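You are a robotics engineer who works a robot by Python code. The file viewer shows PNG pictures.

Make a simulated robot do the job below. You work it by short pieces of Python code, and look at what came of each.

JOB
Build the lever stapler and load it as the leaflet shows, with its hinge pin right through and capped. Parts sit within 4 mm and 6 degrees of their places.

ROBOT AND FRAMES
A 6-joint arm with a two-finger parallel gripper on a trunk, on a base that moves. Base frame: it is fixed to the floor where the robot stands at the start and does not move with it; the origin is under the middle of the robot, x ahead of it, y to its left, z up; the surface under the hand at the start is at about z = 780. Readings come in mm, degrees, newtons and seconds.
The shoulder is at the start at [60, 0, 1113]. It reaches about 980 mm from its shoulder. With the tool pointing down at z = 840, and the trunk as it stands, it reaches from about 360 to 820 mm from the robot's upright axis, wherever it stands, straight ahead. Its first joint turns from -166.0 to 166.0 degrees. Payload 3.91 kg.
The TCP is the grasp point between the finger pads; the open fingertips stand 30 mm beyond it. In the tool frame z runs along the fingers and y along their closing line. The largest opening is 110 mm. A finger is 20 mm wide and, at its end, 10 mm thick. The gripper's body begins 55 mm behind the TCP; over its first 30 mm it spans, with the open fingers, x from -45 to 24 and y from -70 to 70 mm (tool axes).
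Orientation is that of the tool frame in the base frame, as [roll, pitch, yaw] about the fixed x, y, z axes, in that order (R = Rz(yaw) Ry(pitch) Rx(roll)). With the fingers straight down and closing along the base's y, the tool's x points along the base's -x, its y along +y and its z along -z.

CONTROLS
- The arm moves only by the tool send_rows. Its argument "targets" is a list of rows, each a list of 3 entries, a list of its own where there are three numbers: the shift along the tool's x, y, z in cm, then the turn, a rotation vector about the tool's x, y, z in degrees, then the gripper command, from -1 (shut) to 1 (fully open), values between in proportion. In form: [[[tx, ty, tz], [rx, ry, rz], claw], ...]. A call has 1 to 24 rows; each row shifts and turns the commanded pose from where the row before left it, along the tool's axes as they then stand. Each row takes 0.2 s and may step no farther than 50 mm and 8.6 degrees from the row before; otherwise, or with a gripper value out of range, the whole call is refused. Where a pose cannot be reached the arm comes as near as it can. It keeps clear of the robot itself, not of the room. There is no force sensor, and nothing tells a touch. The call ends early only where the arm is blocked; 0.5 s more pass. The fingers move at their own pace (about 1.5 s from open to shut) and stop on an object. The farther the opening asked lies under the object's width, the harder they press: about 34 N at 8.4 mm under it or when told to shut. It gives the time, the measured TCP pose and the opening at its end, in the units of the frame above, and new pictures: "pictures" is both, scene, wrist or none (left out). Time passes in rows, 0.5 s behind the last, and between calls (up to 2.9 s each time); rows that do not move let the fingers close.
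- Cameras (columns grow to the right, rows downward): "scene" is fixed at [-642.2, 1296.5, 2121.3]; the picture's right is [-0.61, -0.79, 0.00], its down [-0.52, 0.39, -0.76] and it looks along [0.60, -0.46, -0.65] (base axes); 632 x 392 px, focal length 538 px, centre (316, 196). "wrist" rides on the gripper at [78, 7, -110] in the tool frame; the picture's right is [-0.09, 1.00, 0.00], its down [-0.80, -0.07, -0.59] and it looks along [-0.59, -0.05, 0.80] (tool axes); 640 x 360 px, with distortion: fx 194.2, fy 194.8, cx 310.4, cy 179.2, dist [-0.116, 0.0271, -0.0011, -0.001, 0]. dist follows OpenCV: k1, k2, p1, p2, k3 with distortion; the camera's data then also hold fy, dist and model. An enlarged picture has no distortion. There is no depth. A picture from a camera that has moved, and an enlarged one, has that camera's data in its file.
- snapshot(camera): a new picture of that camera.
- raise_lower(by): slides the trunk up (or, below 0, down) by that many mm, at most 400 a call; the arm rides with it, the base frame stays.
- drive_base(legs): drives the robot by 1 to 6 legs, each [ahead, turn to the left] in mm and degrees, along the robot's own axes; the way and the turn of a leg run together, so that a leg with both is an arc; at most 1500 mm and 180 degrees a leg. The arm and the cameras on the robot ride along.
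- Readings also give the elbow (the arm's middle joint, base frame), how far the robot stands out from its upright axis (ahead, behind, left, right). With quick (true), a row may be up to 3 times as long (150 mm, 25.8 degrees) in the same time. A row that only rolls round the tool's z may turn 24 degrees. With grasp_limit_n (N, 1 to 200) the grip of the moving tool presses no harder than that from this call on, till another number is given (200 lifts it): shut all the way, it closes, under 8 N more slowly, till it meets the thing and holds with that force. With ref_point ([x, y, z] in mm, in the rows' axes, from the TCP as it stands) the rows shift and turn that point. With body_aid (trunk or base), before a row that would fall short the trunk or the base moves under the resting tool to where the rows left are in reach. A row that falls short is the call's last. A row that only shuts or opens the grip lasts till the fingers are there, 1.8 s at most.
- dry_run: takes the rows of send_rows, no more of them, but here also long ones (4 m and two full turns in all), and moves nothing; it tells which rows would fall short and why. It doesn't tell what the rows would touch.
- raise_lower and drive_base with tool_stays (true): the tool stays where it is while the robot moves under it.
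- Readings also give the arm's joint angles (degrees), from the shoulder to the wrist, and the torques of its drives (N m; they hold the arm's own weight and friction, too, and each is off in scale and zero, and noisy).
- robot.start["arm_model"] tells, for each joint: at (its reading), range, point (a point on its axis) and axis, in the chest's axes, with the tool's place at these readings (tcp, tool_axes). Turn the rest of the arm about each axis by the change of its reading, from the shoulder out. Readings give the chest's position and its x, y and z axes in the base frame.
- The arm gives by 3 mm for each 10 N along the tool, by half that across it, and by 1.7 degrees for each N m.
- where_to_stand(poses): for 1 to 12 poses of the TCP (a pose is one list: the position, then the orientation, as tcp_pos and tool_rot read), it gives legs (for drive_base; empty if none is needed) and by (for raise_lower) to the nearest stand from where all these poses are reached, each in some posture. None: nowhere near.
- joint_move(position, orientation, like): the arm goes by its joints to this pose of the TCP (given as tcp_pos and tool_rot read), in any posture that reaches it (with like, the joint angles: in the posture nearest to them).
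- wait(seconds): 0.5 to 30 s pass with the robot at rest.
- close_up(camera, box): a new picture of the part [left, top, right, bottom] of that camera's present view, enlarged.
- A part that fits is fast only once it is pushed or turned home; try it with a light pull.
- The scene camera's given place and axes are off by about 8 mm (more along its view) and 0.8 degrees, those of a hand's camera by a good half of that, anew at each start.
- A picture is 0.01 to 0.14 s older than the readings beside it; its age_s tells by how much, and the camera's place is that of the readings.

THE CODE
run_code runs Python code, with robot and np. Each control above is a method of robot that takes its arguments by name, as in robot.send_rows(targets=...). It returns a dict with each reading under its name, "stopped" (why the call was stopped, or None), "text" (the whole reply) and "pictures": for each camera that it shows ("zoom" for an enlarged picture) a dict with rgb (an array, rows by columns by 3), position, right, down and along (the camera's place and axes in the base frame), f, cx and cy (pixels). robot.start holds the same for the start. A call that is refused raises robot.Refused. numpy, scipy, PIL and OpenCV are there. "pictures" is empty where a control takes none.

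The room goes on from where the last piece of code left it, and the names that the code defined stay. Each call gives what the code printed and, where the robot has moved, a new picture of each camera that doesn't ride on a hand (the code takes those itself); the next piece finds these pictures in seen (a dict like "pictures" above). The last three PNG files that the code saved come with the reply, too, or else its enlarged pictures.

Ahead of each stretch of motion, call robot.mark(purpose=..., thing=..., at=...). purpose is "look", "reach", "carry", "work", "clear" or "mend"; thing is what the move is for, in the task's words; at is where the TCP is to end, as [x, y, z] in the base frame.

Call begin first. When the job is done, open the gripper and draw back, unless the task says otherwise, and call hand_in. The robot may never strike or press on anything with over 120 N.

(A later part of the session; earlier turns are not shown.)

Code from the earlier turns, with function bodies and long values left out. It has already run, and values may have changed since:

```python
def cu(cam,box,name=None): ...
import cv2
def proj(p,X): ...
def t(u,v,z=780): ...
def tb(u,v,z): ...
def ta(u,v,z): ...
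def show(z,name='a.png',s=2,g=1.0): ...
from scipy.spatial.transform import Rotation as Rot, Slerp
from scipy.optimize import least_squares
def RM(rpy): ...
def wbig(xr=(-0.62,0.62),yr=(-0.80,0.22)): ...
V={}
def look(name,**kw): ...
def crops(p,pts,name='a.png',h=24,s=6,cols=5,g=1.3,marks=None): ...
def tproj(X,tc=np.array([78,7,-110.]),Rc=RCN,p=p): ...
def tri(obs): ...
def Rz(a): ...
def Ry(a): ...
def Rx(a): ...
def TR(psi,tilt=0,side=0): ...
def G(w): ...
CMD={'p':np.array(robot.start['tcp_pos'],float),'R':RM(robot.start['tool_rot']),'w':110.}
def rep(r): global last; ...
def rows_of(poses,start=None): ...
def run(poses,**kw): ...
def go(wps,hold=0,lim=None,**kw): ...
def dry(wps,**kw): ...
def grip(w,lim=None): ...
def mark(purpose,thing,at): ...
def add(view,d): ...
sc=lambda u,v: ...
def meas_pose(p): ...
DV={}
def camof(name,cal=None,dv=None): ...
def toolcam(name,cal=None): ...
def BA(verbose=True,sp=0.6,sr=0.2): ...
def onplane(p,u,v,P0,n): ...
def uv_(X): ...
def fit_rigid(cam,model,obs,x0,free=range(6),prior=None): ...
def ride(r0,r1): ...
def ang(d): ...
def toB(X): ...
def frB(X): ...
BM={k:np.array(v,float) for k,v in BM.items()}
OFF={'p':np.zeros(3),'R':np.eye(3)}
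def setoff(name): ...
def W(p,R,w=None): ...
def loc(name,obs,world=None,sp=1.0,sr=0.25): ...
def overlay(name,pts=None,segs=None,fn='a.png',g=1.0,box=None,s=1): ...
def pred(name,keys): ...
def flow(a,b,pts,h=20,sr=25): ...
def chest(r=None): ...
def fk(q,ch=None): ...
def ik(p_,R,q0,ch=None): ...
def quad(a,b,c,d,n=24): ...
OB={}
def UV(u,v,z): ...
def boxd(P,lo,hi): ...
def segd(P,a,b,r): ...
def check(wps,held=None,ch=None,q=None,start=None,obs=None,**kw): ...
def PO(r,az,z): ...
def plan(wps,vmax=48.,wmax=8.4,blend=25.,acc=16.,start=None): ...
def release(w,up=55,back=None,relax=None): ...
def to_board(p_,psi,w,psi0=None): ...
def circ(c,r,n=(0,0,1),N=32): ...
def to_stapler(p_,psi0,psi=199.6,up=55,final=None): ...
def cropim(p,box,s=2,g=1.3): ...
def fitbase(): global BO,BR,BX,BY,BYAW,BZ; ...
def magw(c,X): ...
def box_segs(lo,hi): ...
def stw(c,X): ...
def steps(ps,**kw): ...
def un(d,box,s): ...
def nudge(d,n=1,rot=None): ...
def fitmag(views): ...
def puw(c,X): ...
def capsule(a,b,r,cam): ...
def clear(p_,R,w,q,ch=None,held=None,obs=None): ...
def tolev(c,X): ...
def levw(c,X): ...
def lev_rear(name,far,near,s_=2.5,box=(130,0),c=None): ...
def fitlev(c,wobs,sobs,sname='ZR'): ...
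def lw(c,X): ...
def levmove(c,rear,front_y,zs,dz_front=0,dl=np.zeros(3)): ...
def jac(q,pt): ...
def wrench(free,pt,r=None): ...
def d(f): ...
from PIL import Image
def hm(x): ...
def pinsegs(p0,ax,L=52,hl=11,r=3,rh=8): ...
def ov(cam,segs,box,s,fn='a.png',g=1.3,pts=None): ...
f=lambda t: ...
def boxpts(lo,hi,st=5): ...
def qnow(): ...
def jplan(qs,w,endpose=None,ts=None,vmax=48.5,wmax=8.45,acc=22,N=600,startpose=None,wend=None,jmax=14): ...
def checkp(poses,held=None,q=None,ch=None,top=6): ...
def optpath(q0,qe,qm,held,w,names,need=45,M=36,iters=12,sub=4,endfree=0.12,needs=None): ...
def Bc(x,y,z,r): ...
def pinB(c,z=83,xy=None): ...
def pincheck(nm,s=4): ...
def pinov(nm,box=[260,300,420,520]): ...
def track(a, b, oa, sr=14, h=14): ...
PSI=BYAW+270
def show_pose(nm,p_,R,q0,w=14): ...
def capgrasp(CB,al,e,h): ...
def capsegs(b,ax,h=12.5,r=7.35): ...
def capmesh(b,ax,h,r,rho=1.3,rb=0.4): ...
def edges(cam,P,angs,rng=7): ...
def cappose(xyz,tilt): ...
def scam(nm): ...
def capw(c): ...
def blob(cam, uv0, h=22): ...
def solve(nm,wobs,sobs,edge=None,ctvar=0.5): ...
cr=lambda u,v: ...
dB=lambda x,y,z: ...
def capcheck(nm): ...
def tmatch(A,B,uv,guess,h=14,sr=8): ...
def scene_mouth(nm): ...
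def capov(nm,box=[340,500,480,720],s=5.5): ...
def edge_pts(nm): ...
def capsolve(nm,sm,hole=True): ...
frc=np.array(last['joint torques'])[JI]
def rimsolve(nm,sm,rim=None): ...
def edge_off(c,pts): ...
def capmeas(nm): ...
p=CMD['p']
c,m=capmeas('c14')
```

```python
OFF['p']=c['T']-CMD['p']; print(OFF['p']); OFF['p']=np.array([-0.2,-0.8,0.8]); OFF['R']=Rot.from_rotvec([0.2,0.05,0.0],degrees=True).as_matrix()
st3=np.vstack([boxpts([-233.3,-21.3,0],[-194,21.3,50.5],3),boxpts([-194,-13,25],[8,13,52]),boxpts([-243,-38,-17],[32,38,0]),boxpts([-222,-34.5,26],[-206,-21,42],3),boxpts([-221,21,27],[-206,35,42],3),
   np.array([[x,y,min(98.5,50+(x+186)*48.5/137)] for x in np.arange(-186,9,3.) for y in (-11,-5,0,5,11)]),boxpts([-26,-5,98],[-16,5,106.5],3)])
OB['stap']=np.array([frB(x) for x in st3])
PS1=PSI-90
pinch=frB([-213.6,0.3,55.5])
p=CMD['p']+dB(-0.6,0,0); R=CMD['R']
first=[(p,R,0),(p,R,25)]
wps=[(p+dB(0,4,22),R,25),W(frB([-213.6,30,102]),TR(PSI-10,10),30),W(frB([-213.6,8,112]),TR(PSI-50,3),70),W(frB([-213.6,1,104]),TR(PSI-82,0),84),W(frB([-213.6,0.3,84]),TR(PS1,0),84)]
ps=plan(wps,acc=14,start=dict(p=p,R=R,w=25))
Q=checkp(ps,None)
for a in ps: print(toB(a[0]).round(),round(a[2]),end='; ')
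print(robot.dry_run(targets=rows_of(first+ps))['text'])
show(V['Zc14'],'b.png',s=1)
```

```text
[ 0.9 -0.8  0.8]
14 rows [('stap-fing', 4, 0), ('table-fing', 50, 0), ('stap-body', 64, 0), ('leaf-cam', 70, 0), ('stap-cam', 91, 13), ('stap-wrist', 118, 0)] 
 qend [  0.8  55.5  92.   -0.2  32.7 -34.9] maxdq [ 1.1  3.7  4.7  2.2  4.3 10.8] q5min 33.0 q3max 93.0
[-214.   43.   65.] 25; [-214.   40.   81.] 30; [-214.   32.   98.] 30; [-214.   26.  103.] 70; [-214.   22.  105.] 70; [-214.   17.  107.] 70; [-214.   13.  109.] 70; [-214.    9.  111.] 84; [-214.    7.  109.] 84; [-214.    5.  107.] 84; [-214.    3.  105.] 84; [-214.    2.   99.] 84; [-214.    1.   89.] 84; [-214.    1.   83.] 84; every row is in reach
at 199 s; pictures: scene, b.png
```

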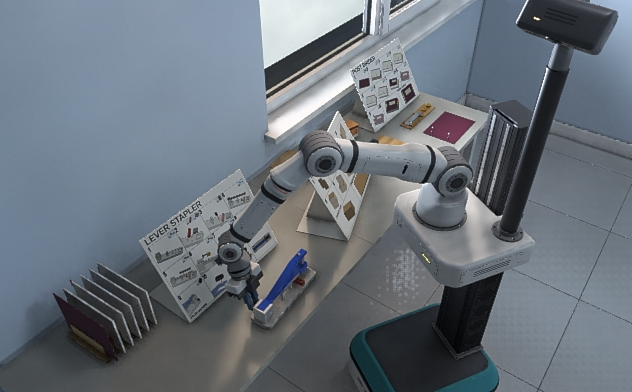

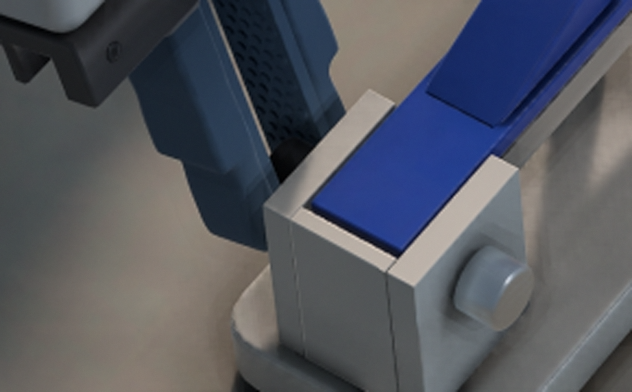

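```python
wps=[(p+dB(0,6,20),R,25),W(frB([-213.6,43,100]),TR(PSI-10,10),40),W(frB([-213.6,14,112]),TR(PSI-50,3),84),W(frB([-213.6,1,104]),TR(PSI-84,0),84),W(frB([-213.6,0.3,86]),TR(PS1,0),84),W(pinch,TR(PS1,0),84)]
ps=plan(wps,acc=14,start=dict(p=p,R=R,w=25))
q_=qnow(); cl=[]
for a in ps:
    q_,_=ik(a[0],a[1],q_); cl.append(round(clear(a[0],a[1],a[2],q_)['stap-fing']))
print(cl)
mark('clear','cap',frB([-213.6,40,100]))
r=run(first)
mark('reach','hinge pin and cap',pinch)
r=run(ps)
look('c15',xr=(-0.5,0.5),yr=(-0.6,0.2)); V['Zc15']=cu('scene',[236,292,292,332])
c=camof('c15'); print(toB(c['T']))
ov(c,None,[0,0,1160,928],1.2,'a.png',g=1.2,pts=[frB(BM[k]) for k in ['hFB','hFF','hNB','hNF','hFFb','hNFb']]); show(V['Zc15'],'b.png',s=2,g=1.2)
```

```text
[4, 7, 18, 13, 13, 16, 20, 26, 28, 28, 27, 28, 18, 7, 7]
t 199.8 tcp [304.0, 829.6, 851.6] d [-0.5 -1.9  2.3] rot [179.8, 15.1, 19.6] drot [0.2 0.1 0.1] w 24.7 stop None
   q [7.7, 65.3, 0.0, 76.3, 14.4, 49.7, -142.4] tq [0.17, -24.76, -1.26, -5.96, 0.09, 0.3, -0.17] chest [96.1, 200.0, 1182.2]
t 203.3 tcp [266.9, 816.1, 852.5] d [ 0.1 -1.9 -0. ] rot [179.9, -0.2, -70.4] drot [-0.   0.1  0. ] w 84.5 stop None
   q [0.8, 58.6, 0.0, 91.2, 0.0, 30.2, -35.2] tq [0.42, -22.4, -0.73, -5.48, -0.15, 0.14, -0.09] chest [96.0, 200.0, 1182.2]
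[-212.3    0.1   54.6]
at 203 s; pictures: scene, a.png, b.png
```

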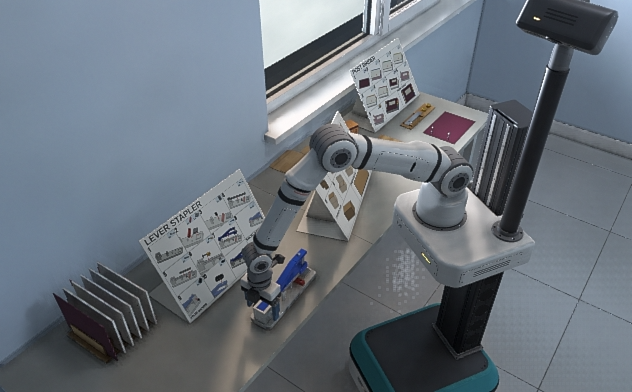

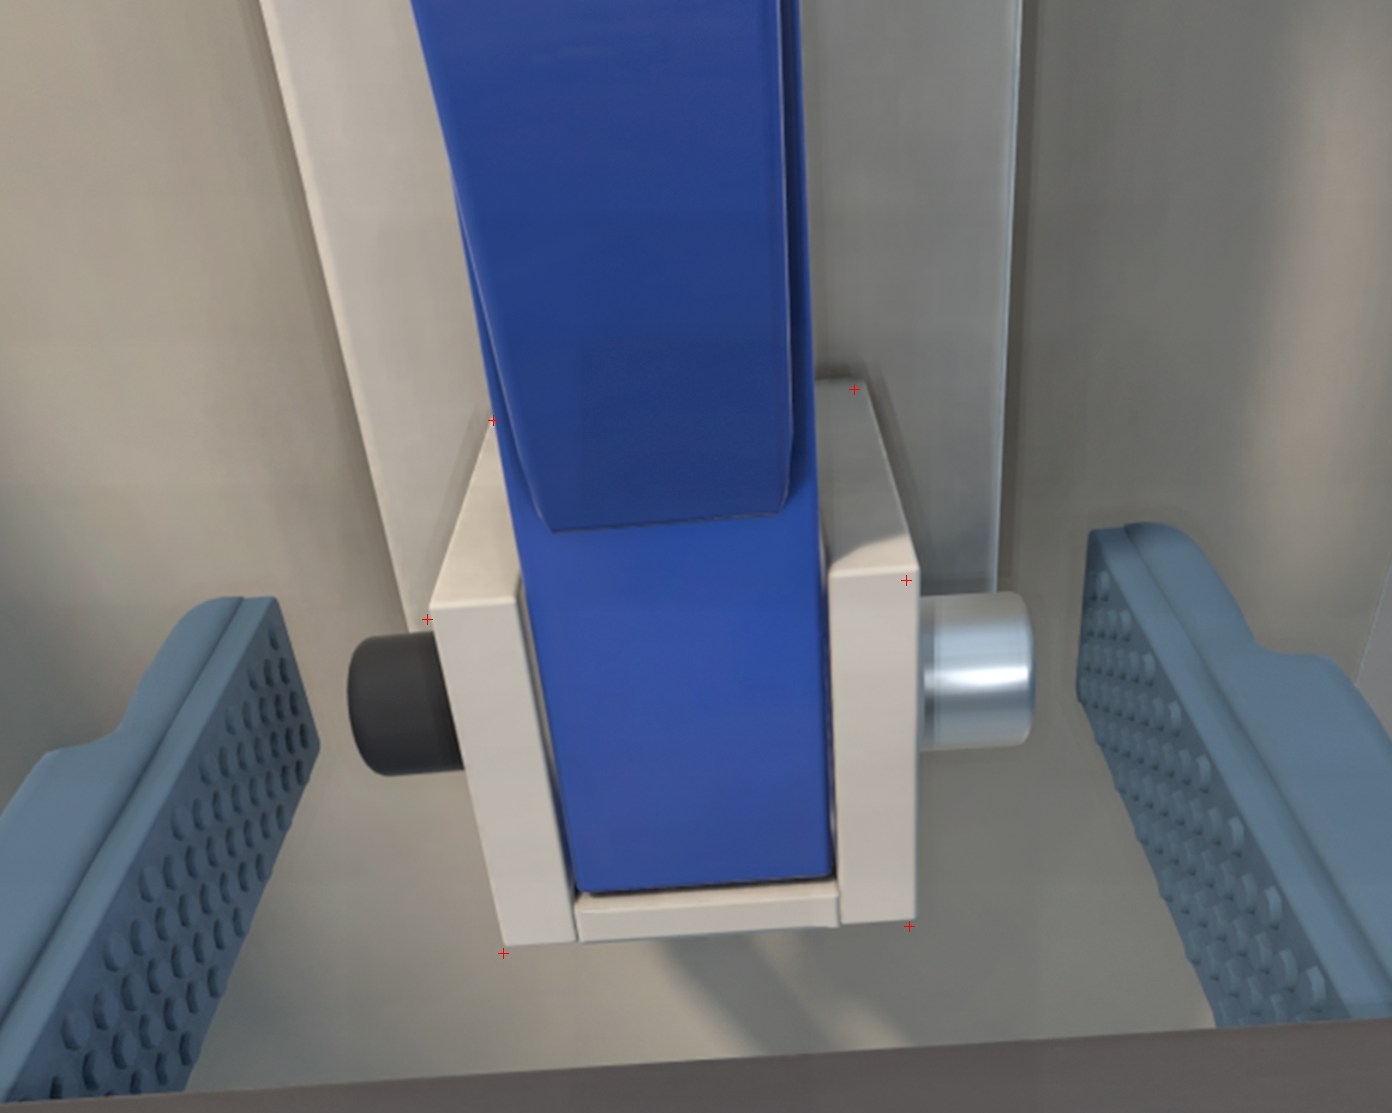

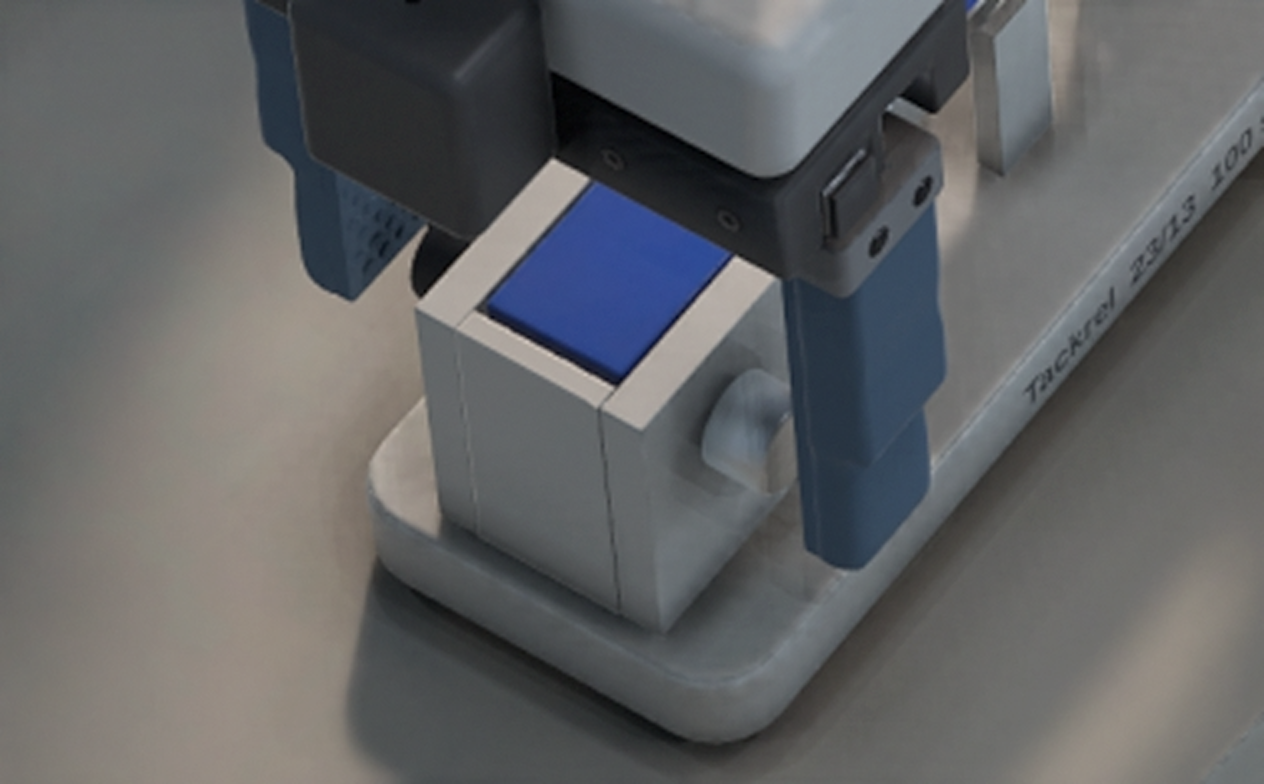

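```python
o15=un({'hFF':(429,607),'hNF':(920,569),'hFB':(505,946),'hNB':(917,919),'hNFb':(864,380)},(0,0),1.2)
c=loc('c15',o15); print(toB(c['T']))
def endov(nm,fn='a.png',yh=-34.2,yc=35):
    c=camof(nm)
    sg=[Bc(-213.6,yh,34,7.0),Bc(-213.6,yh+11,34,7.8),Bc(-213.6,yc,34,6.3),Bc(-213.6,yc-13.1,34,7.3)]
    a=ov(c,sg,[260,490,420,680],4.5,None,g=1.5); b=ov(c,sg,[730,460,890,650],4.5,None,g=1.0)
    Image.fromarray(np.hstack([a,b])).save(fn)
endov('c15')
```

```text
dv [ 0.2  1.7 -0.9  0.1 -0.1  0.2] res [ 1.9 -0.5 -2.2 -0.2  0.9  0.6 -0.3  1.7 -0.4 -1. ]
off [ 0.2 -0.4 -1. ] [ 0.2 -0.1  0.4]
[-213.9    0.8   53.7]
at 203 s; pictures: a.png
```

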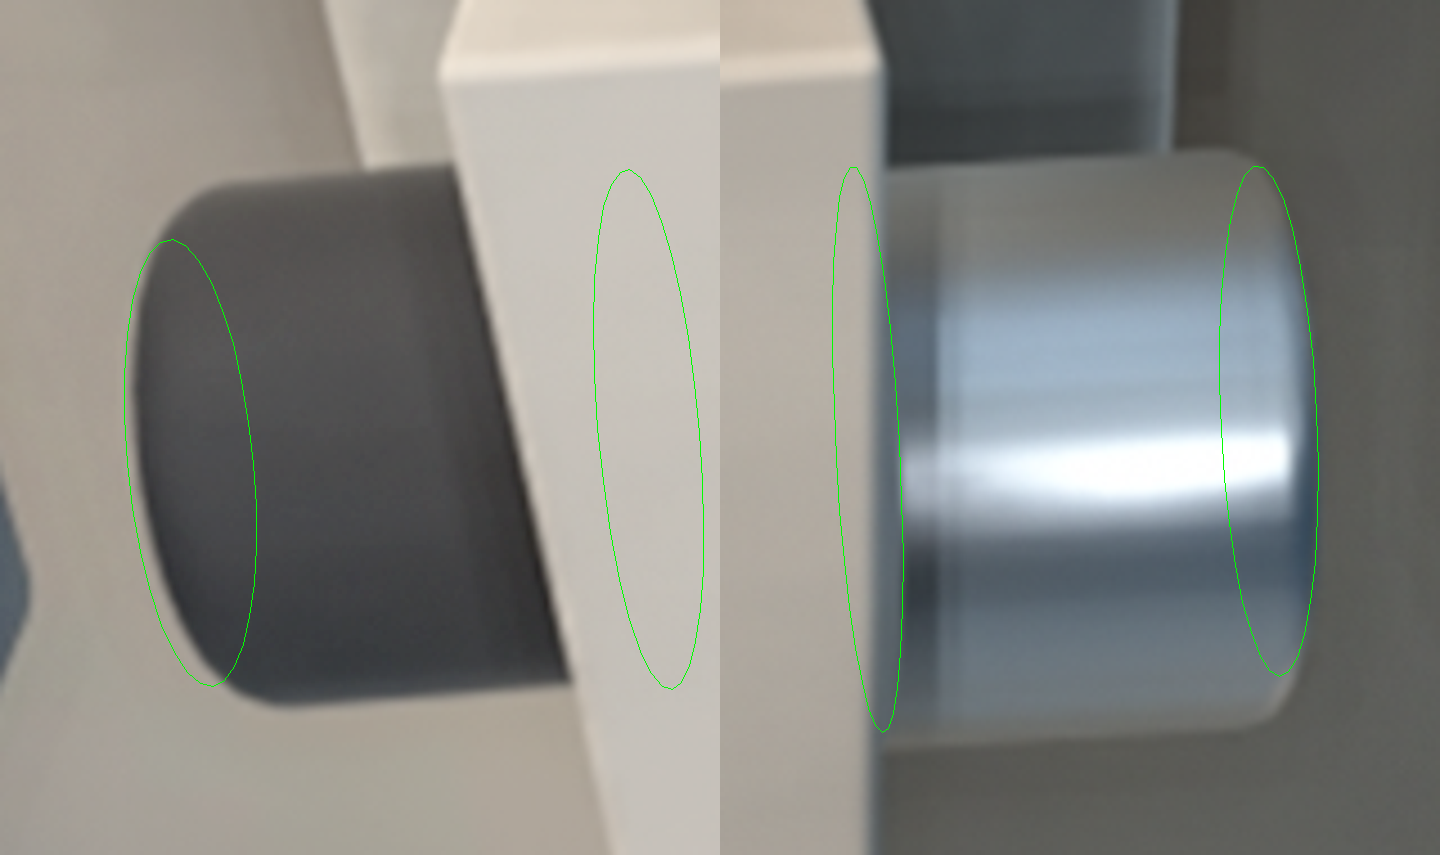

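```python
mark('work','hinge pin and cap',pinch)
r=run([(CMD['p'],CMD['R'],54),(CMD['p'],CMD['R'],54),(CMD['p'],CMD['R'],54)])
look('c16',xr=(-0.5,0.5),yr=(-0.6,0.2)); V['Zc16']=cu('scene',[236,292,292,332])
o16=track('c15','c16',{k:o15[k] for k in ['hFF','hNF','hFB','hNB']},h=10); c=loc('c16',o16); print(toB(c['T']))
endov('c16',yh=-32.6,yc=34.2)
print(tmatch(V['Zc15']['rgb'],V['Zc16']['rgb'],(320,215),(320,215)))
ov(c,None,[150,400,1000,850],1.5,'b.png',g=1.2);
```

```text
t 208.8 tcp [266.9, 816.5, 852.5] d [ 0.1 -1.5 -0. ] rot [-180.0, 0.0, -70.3] drot [0.2 0.1 0.1] w 66.0 stop None
   q [0.8, 58.7, 0.0, 91.1, -0.1, 30.2, -35.2] tq [0.46, -23.02, -0.9, -5.27, -0.07, -0.11, -0.04] chest [96.0, 199.9, 1182.2]
lost hFB 0.7859639525413513
dv [ 0.3  1.6 -0.9  0.2  0.1  0.1] res [ 1.   0.  -1.6 -0.7  0.1  1. ]
off [ 0.3 -0.2 -1. ] [0.4 0.1 0.3]
[-214.     1.    53.7]
(array([319.8, 214.9]), 0.9968917965888977)
at 220 s; pictures: scene, a.png, b.png
```

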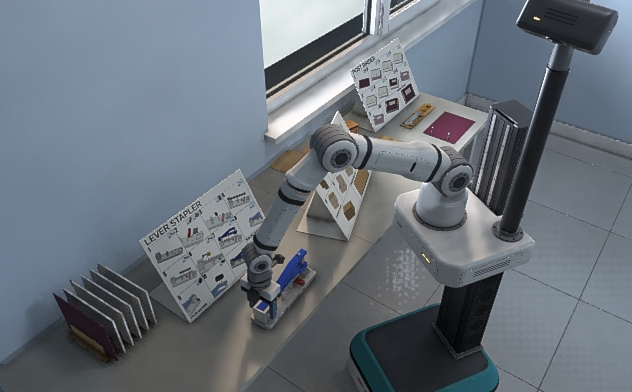

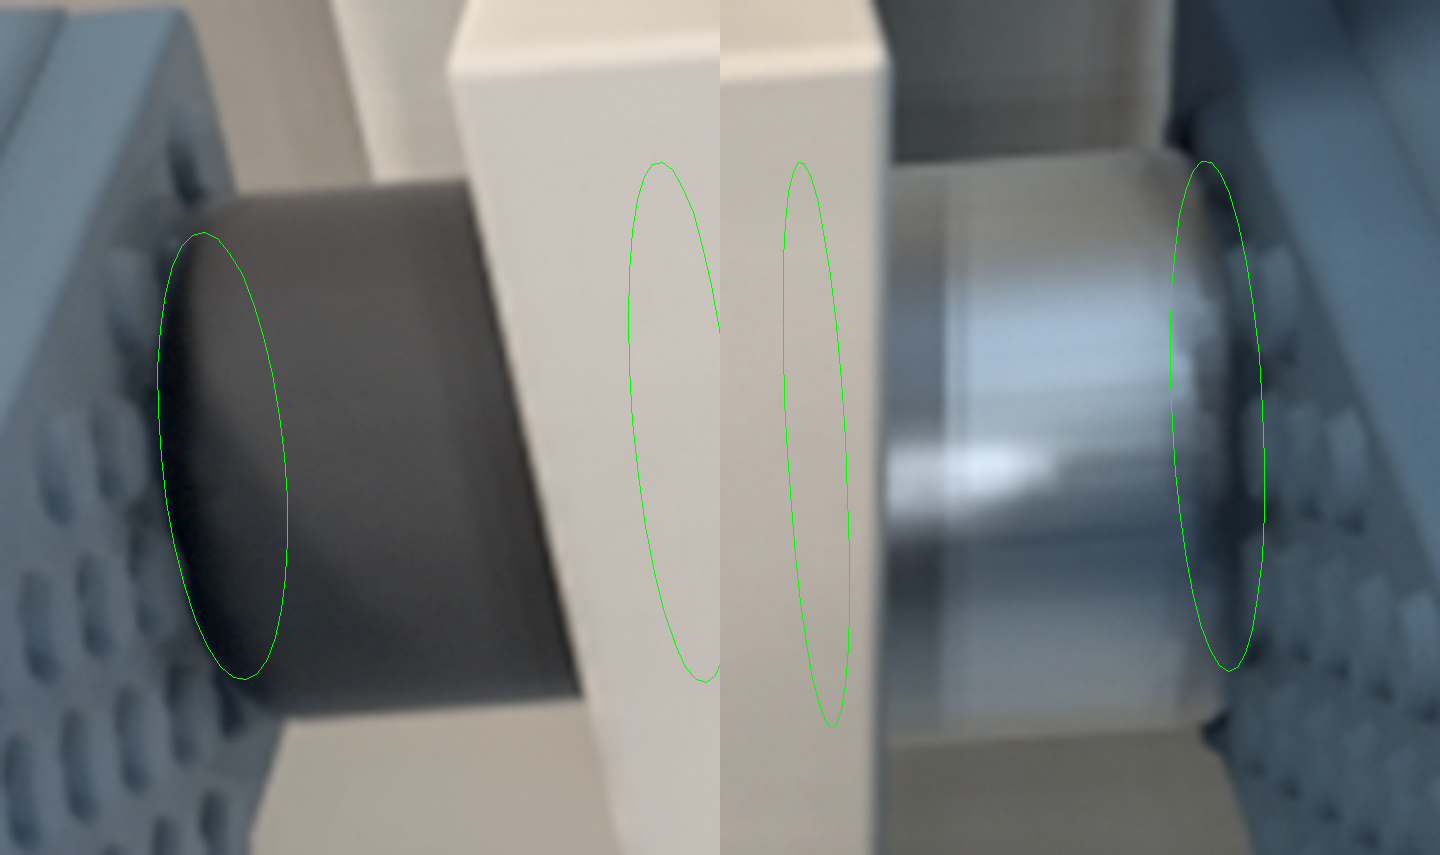

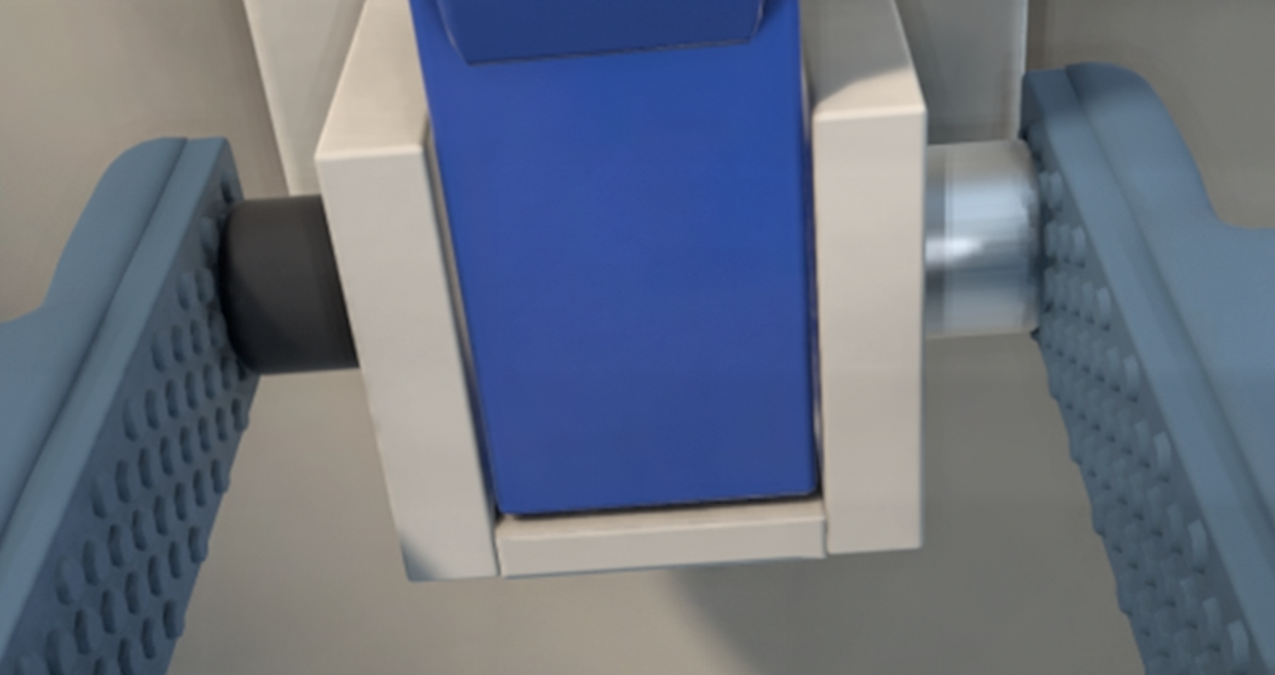

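```python
mark('clear','hinge pin and cap',pinch+[0,0,55])
p=CMD['p']; R=CMD['R']
r=run([(p,R,80),(p+[0,0,12],R,80),(p+[0,0,34],R,80),(p+dB(4,-2,55),R,80)])
look('c17',xr=(-0.5,0.5),yr=(-0.8,0.1)); V['Zc17']=cu('scene',[236,292,292,332])
c=camof('c17')
ov(c,None,[0,0,1160,1044],1.2,'a.png',g=1.2); show(V['Zc17'],'b.png',s=2,g=1.2)
```

```text
t 222.0 tcp [266.8, 812.7, 907.5] d [ 0.5 -0.9 -0. ] rot [-180.0, 0.1, -70.3] drot [0.3 0.1 0.1] w 79.8 stop None
   q [1.0, 51.9, 0.0, 94.4, 0.0, 33.7, -35.3] tq [0.52, -21.67, -0.55, -6.06, -0.07, 0.12, -0.23] chest [96.1, 200.0, 1182.2]
at 222 s; pictures: scene, a.png, b.png
```

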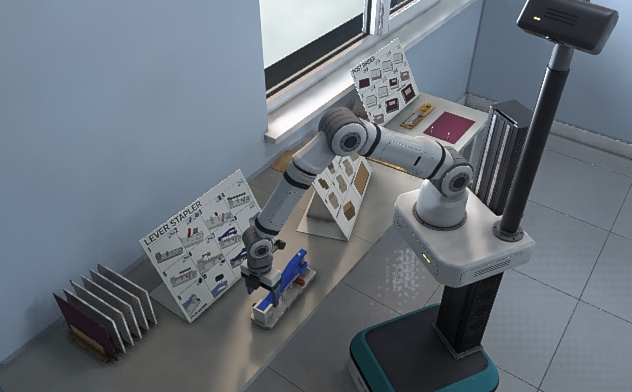

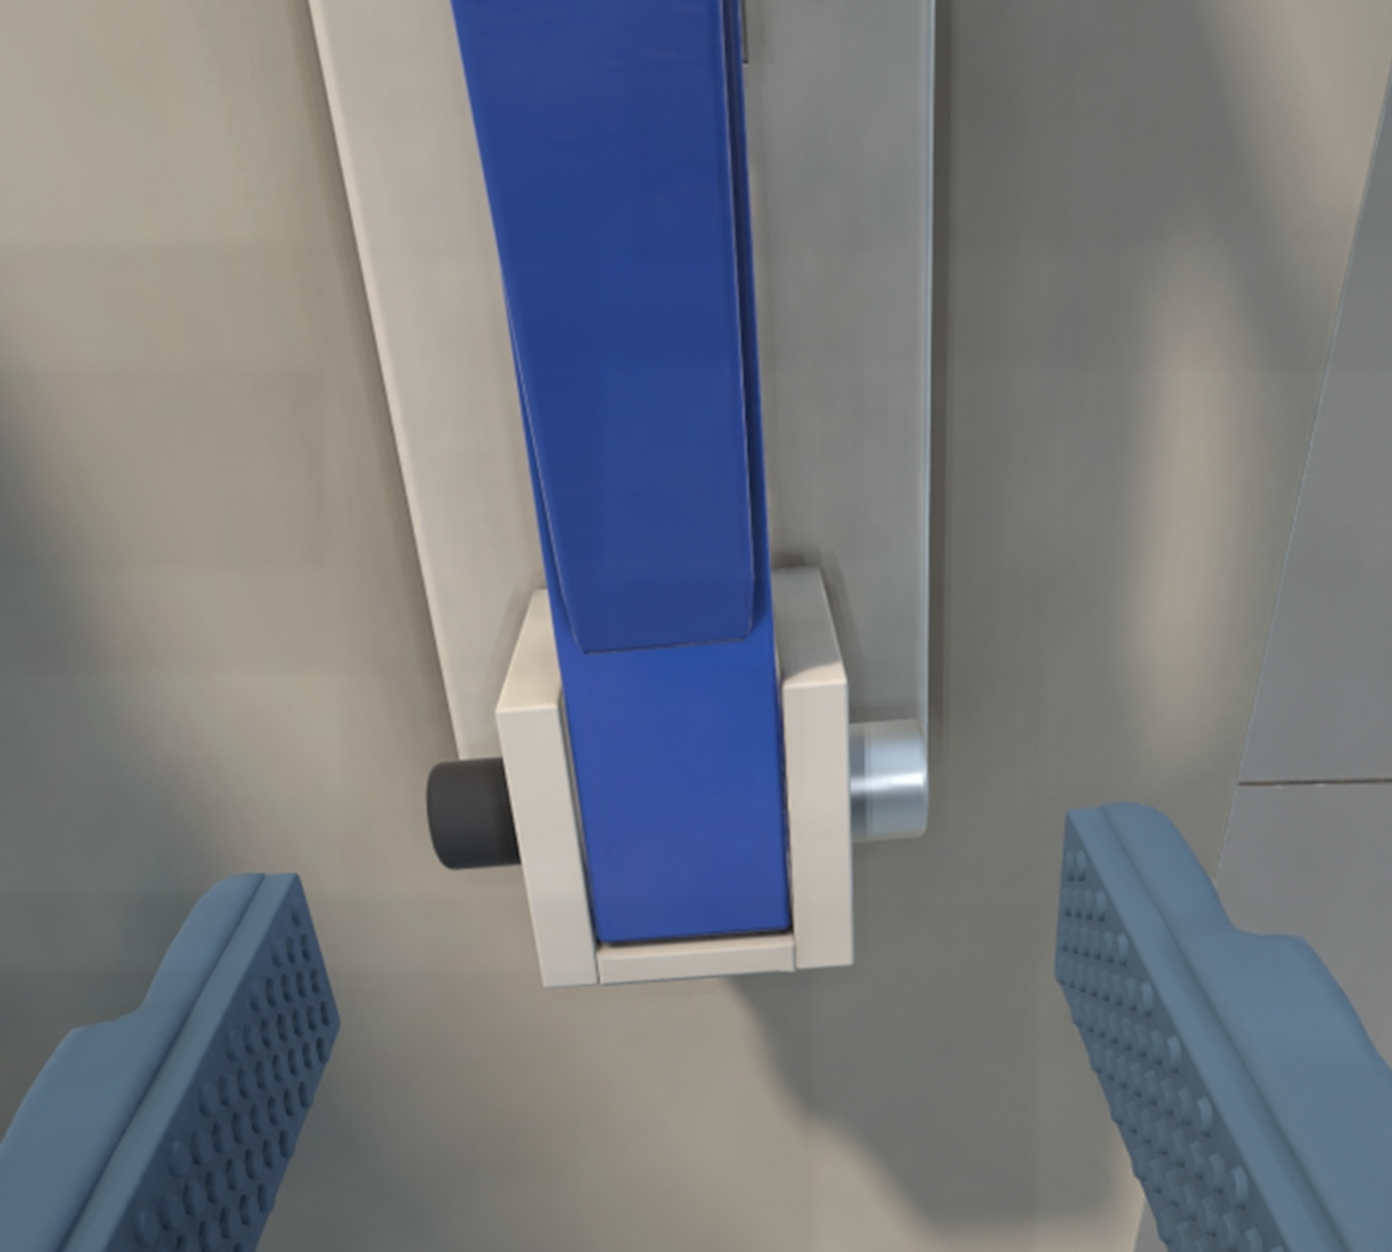

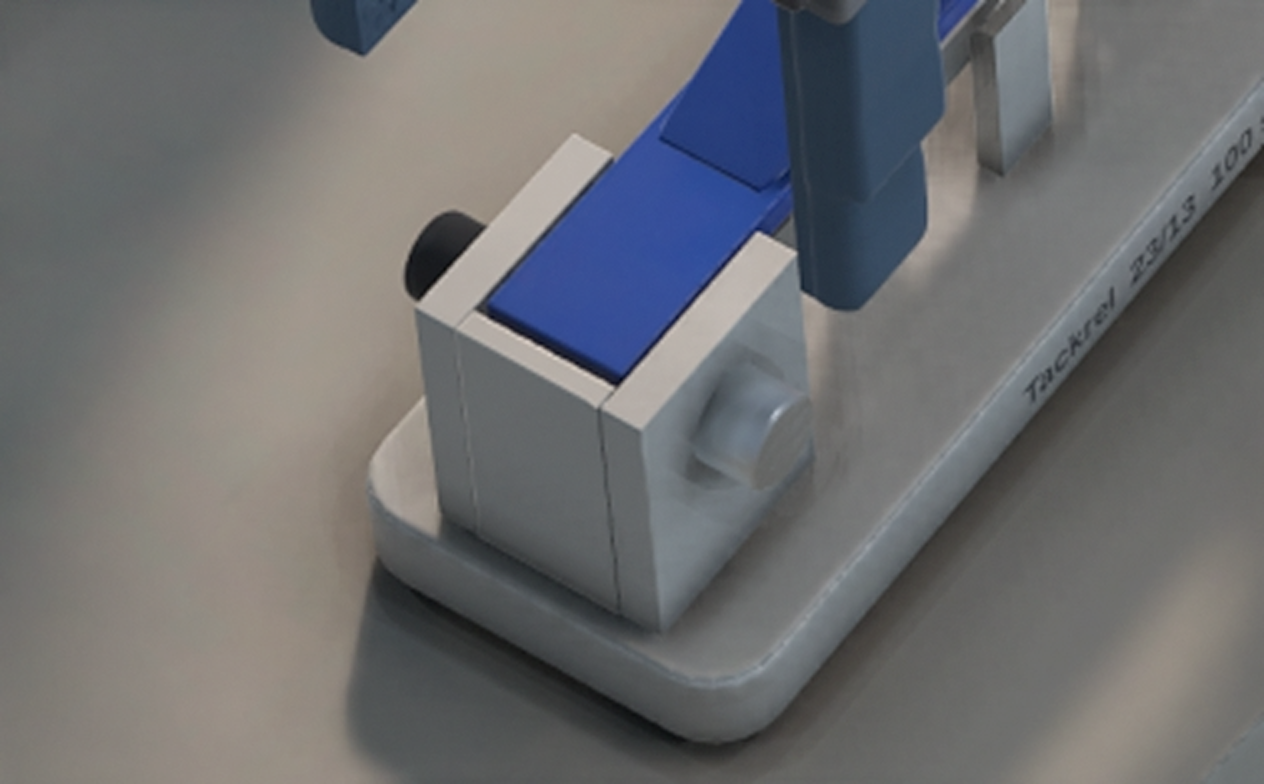

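```python
o17=un({'hFF':(496,713),'hNF':(848,683),'hFB':(543,987),'hNB':(854,965),'hNFb':(820,567),'hFFb':(537,591)},(0,0),1.2)
c=loc('c17',o17); print(toB(c['T']))
sg=[Bc(-213.6,-32.5,34,7.0),Bc(-213.6,34.2,34,6.3)]
a=ov(c,sg,[330,600,460,750],4.5,None,g=1.5); b=ov(c,sg,[670,575,800,725],4.5,None,g=1.0)
Image.fromarray(np.hstack([a,b])).save('a.png')
def rrect(L,Wd,r,n=8):
    P=[]
    for k,(sx,sy) in enumerate([(1,1),(-1,1),(-1,-1),(1,-1)]):
        for t in np.linspace(0,np.pi/2,n)+k*np.pi/2: P.append([sx*(L/2-r)+r*np.cos(t),sy*(Wd/2-r)+r*np.sin(t),0])
    return np.array(P+[P[0]])
def padsegs(cx,cy,az,L=56,Wd=36,h=16,r=11,z0=789.2):
    P=rrect(L,Wd,r)@Rz(az).T+[cx,cy,z0]; return [P,P+[0,0,h-1]]
DV['padz']=DV['n0']
ims=[]
for k in ['padz','s0','s1','s6','s8']:
    cc=camof(k); uv=proj(cc,[500,-163,797])[0]; hh=cc['f']*50/np.linalg.norm(cc['position']-[500,-163,797])*(2.4 if k=='padz' else 1.2); print(k,uv,cc['rgb'].shape,hh)
    box=[int(uv[0]-hh),int(uv[1]-hh),int(uv[0]-hh)+int(2*hh),int(uv[1]-hh)+int(2*hh)]
    im=ov(cc,padsegs(500,-163,97),box,480/int(2*hh),None,g=1.3); ims.append(cv2.resize(im,(480,480)))
ims.append(ims[0]*0)
Image.fromarray(np.vstack([np.hstack(ims[:3]),np.hstack(ims[3:])])).save('b.png')
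```

```text
dv [ 0.  -0.   0.3  0.2 -0.1  0.2] res [ 0.7 -1.5 -1.7 -0.5  1.9  1.3  0.   1.7 -0.4 -0.  -0.2 -0.1]
off [ 0.7 -1.2 -0.7] [ 0.4 -0.2  0.4]
[-208.9   -1.   109. ]
padz [336.  190.3] (358, 640, 3) 224.20434195246239
s0 [857.6 281.1] (986, 1740, 3) 181.93983033112735
s1 [1131.4   14.6] (1102, 1972, 3) 255.0825216995375
s6 [1726.2  592.8] (1218, 1972, 3) 278.0949917361252
s8 [1253.2   50.9] (1102, 1624, 3) 370.2186039902804
at 222 s; pictures: a.png, b.png
```

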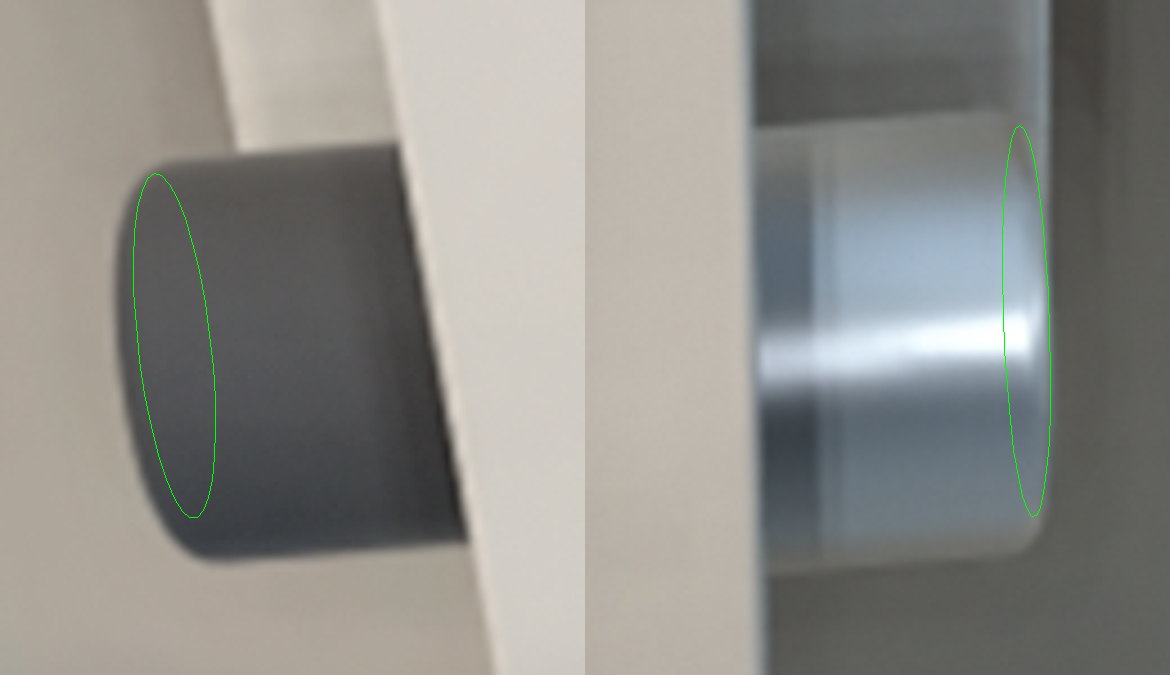

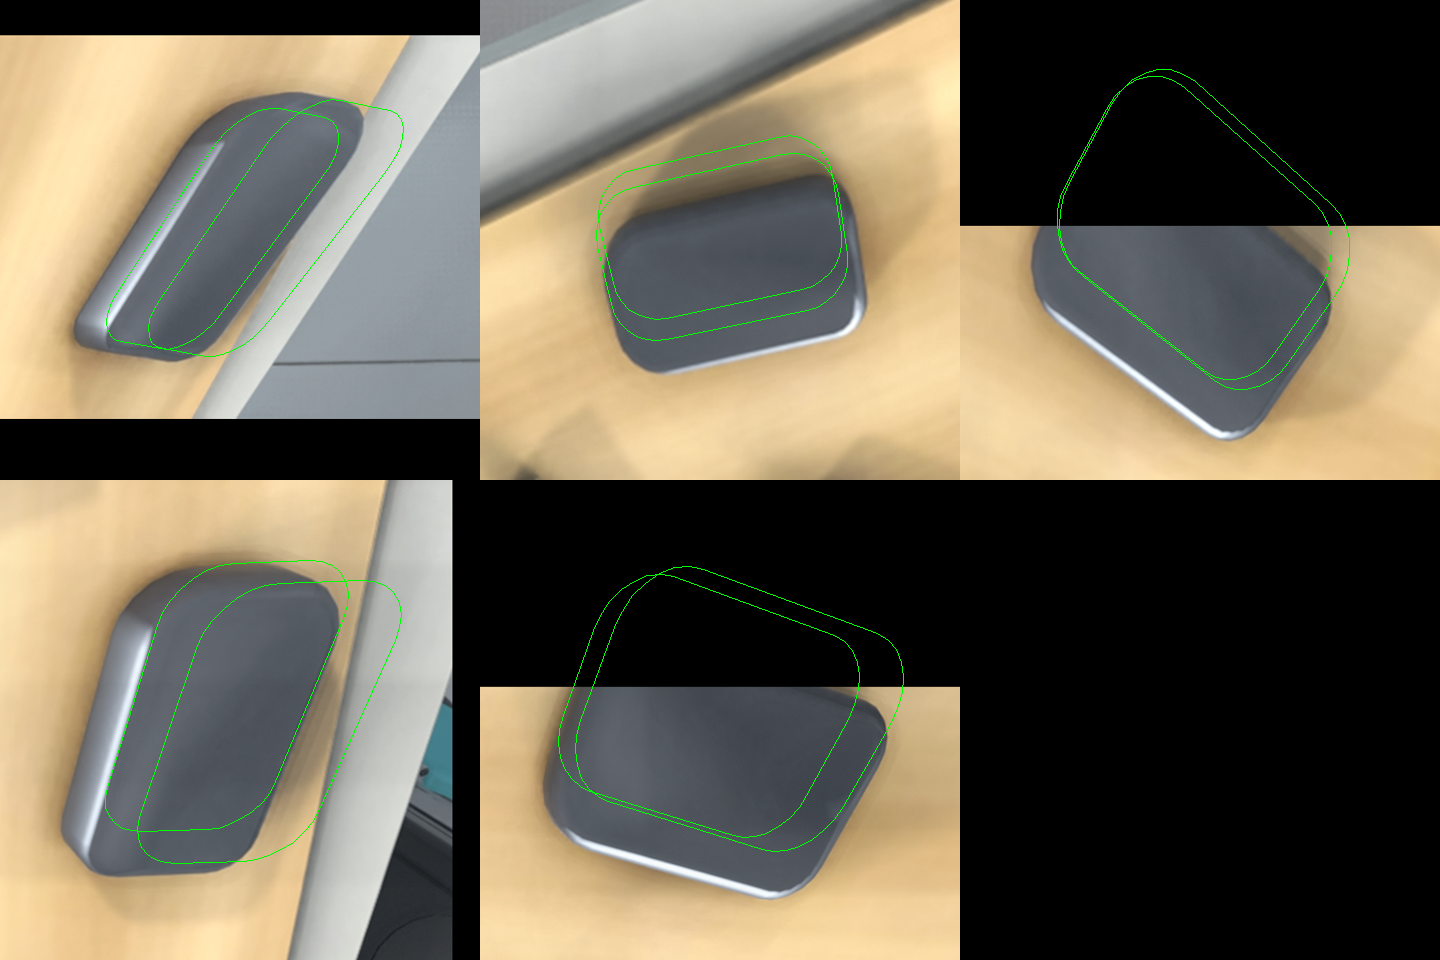

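```python
def padmesh(L,Wd,h,r,rho=2.0,rb=0.5):
    P=[]
    for t in np.linspace(0,np.pi/2,4):
        k=rho*(1-np.cos(t)); P.append(rrect(L-2*k,Wd-2*k,r-k,10)+[0,0,h-rho+rho*np.sin(t)])
        k=rb*(1-np.cos(t)); P.append(rrect(L-2*k,Wd-2*k,r-k,10)+[0,0,rb-rb*np.sin(t)])
    return np.vstack(P)
def padw(x): return padmesh(*x[3:7])@Rz(x[2]).T+[x[0],x[1],789.2]
def hull_of(cam,X):
    uv=proj(cam,X); x0,y0=np.maximum(0,uv.min(0)-60).astype(int); x1,y1=(uv.max(0)+60).astype(int)
    im=cv2.GaussianBlur(cam['rgb'][y0:y1,x0:x1],(0,0),0.7).astype(float)
    m=((im[...,2]-im[...,0])>-8)&(im.mean(2)<130)
    from scipy.ndimage import label,binary_closing,binary_opening
    m=binary_opening(m,iterations=1); L_,n=label(m); cc=(uv.mean(0)-[x0,y0]).astype(int); m=L_==L_[cc[1],cc[0]]
    yy,xx=np.nonzero(m); return np.c_[xx+x0+.5,yy+y0+.5]
x=np.array([511,-161,97,57,38,16,11.])
HS={k:hull_of(camof(k),padw(x)) for k in ['padz','s0','s6']}
an=np.radians(np.arange(0,360,8)); NN=np.c_[np.cos(an),np.sin(an)]
CS={k:camof(k) for k in HS}
def res(x):
    X=padw(x); return np.concatenate([((proj(CS[k],X)@NN.T).max(0)-(HS[k]@NN.T).max(0))/CS[k]['f']*np.linalg.norm(CS[k]['position']-X[0]) for k in HS])
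f_=least_squares(res,x,loss='soft_l1',f_scale=0.4); PADX=f_.x; print(PADX.round(1),np.abs(f_.fun).mean())
ims=[]
for k in ['padz','s0','s6']:
    cc=camof(k); X0=np.array([*PADX[:2],797]); uv=proj(cc,X0)[0]; hh=cc['f']*50/np.linalg.norm(cc['position']-X0)*(2.2 if k=='padz' else 1.1)
    box=[int(uv[0]-hh),int(uv[1]-hh),int(uv[0]-hh)+int(2*hh),int(uv[1]-hh)+int(2*hh)]
    im=ov(cc,padsegs(*PADX),box,480/int(2*hh),None,g=1.3); ims.append(cv2.resize(im,(480,480)))
Image.fromarray(np.hstack(ims)).save('b.png')
# leaflet's top view and step 10
print([k for k in V if k.startswith('Z')])
ov(camof('n14'),None,[440,150,1120,440],2,'a.png',g=1.2);
```

```text
[ 509.  -160.1   97.6   58.8   33.8   15.5   10.5] 0.5001785456871214
['ZB', 'ZA', 'ZB2', 'ZM1', 'ZM2', 'ZM3', 'ZM4', 'ZM5', 'ZM6', 'ZM7', 'ZM8', 'ZM9', 'ZP', 'ZP2', 'ZM10', 'ZL', 'ZH', 'ZC', 'ZL2', 'ZL3', 'ZL4', 'ZR', 'ZF', 'ZR0', 'ZK0', 'ZK1', 'ZN', 'ZN2', 'ZN4', 'Zn5', 'Zn6', 'Zn7', 'Zn8', 'Zn9', 'Zn10', 'Zn10b', 'Zn11', 'Zn12', 'Zn13', 'Zn14', 'Zn14b', 'ZK2', 'Zc1', 'Zc2', 'Zc3', 'Zc4', 'Zc5', 'Zc6', 'Zc7', 'Zc8', 'Zc9', 'Zc10', 'Zc11', 'Zc12', 'Zc13', 'Zc14', 'Zc15', 'Zc16', 'Zc17']
at 222 s; pictures: b.png, a.png
```

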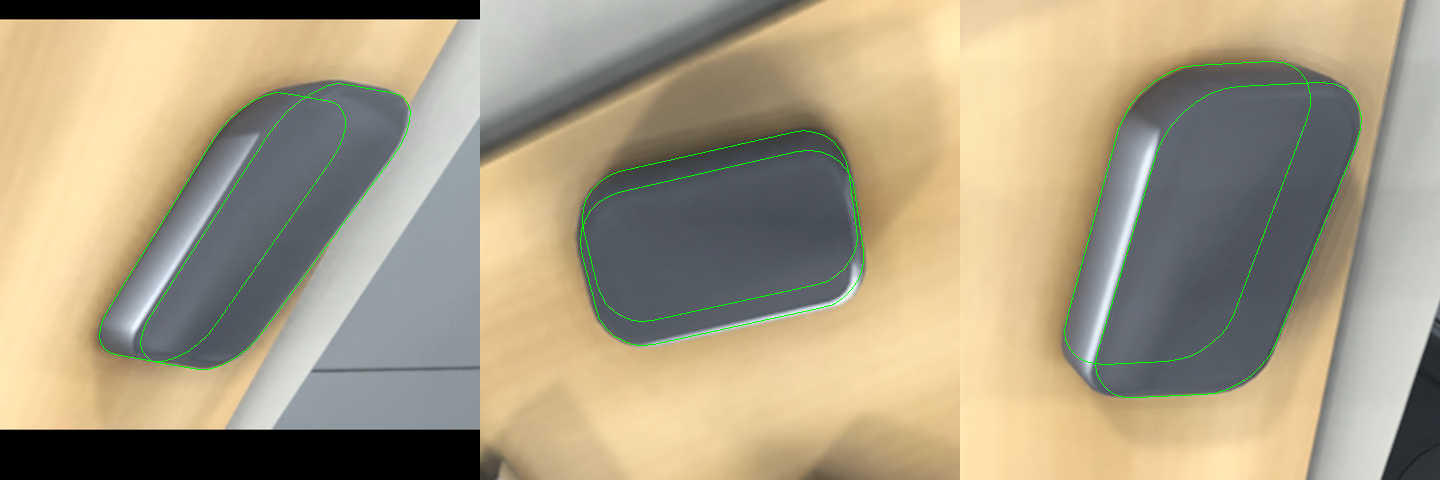

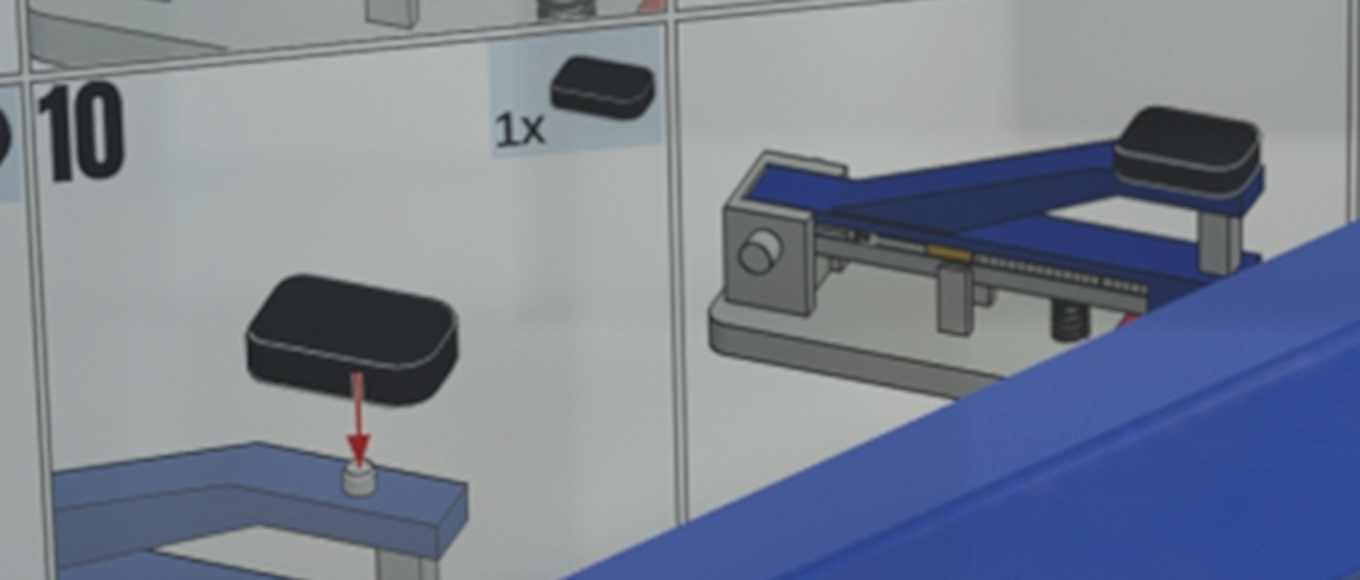

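```python
OFF['p']=np.array([0.3,-1.5,1.2]); OFF['R']=Rot.from_rotvec([0.2,0.0,0.0],degrees=True).as_matrix()
q0=qnow(); pe=np.array([509,-160,789.2+33+45]); Re=TR(97.6)
qe,_=ik(pe,Re,np.array([120,55,90,0,35,-144.])); print(qe)
init=[ik(np.array(p_),TR(ps_),q0)[0] for p_,ps_ in [([300,630,990.],107),([400,450,1000.],105),([460,250,985.],102),([490,40,940.],100)]]
qs4,ts4=optpath(q0,qe,init,None,70,['cart','stap'],iters=10,need=45,sub=3)
ps=jplan(qs4,80,endpose=W(pe,Re)[:2],ts=ts4,jmax=16,acc=22,vmax=49.6,wmax=8.55,wend=50)
Q=checkp(ps,None)
for p_,q_ in zip(ps,Q[1:]): print(p_[0].round(),q_.round())
print(robot.dry_run(targets=rows_of(ps[:24]))['text'])
show(V['Zc17'],'b.png',s=1)
```

```text
[ 121.7   56.7   92.5    0.    30.8 -144. ]
opt 22.9 25.98371871080807
23 rows [('stap-fing', 44, 0), ('cart-fing', 49, 8), ('cart-body', 65, 9), ('table-fing', 107, 0), ('stap-body', 111, 0), ('cart-wrist', 111, 8)] 
 qend [ 121.6   56.6   92.9   -0.3   30.3 -143.7] maxdq [9.2 5.2 7.6 0.5 3.1 7.6] q5min 19.0 q3max 142.0
[273. 796. 918.] [  2.  49.  98.  -0.  33. -36.]
[284. 759. 937.] [  4.  44. 105.  -1.  29. -37.]
[295. 716. 955.] [  7.  39. 113.  -1.  27. -39.]
[305. 672. 969.] [ 10.  35. 120.  -1.  25. -41.]
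[314. 626. 979.] [ 14.  31. 126.  -1.  24. -45.]
[324. 581. 985.] [ 18.  28. 130.  -1.  24. -50.]
[333. 534. 990.] [ 24.  25. 135.  -0.  24. -55.]
[342. 488. 992.] [ 30.  24. 138.   0.  25. -62.]
[352. 442. 991.] [ 38.  23. 140.   0.  25. -69.]
[365. 396. 986.] [ 47.  23. 142.   1.  25. -77.]
[379. 352. 978.] [ 56.  24. 142.   0.  24. -84.]
[393. 307. 969.] [ 65.  26. 142.  -0.  22. -92.]
[406. 263. 958.] [ 74.  28. 141.  -1.  20. -99.]
[417. 218. 948.] [  82.   31.  139.   -1.   19. -106.]
[429. 173. 938.] [  90.   33.  136.   -1.   19. -113.]
[440. 128. 929.] [  97.   35.  133.   -1.   19. -120.]
[451.  83. 919.] [ 102.   38.  128.   -1.   19. -126.]
[464.  39. 910.] [ 107.   41.  123.   -1.   20. -130.]
[477.  -6. 900.] [ 111.   44.  117.   -1.   22. -134.]
[489. -51. 890.] [ 114.   48.  110.   -0.   24. -137.]
[499. -96. 880.] [ 118.   51.  103.   -0.   27. -140.]
[ 506. -137.  871.] [ 120.   55.   96.   -0.   29. -143.]
[ 509. -158.  866.] [ 122.   57.   93.   -0.   30. -144.]
every row is in reach
at 222 s; pictures: scene, b.png
```

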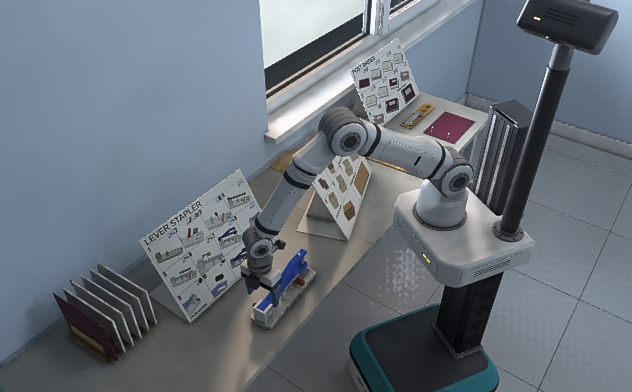

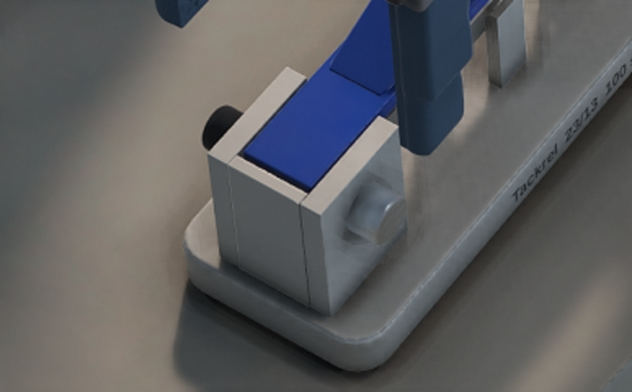

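```python
mark('reach','pad',[509,-160,822])
r=run(ps)
look('d0',xr=(-0.35,0.35),yr=(-0.7,0.1))
c=camof('d0')
ov(c,padsegs(*PADX),[100,100,712,860],1.7,'a.png',g=1.3);
```

```text
t 227.2 tcp [509.1, -162.3, 866.5] d [ 0.4 -3.8  0.5] rot [180.0, -0.2, -82.2] drot [ 0.  -0.   0.2] w 49.7 stop None
   q [121.8, 57.0, 0.0, 92.1, 0.0, 30.9, -144.3] tq [0.27, -23.11, -0.8, -4.76, -0.05, 0.0, -0.13] chest [96.0, 199.6, 1182.2]
at 227 s; pictures: scene, a.png
```

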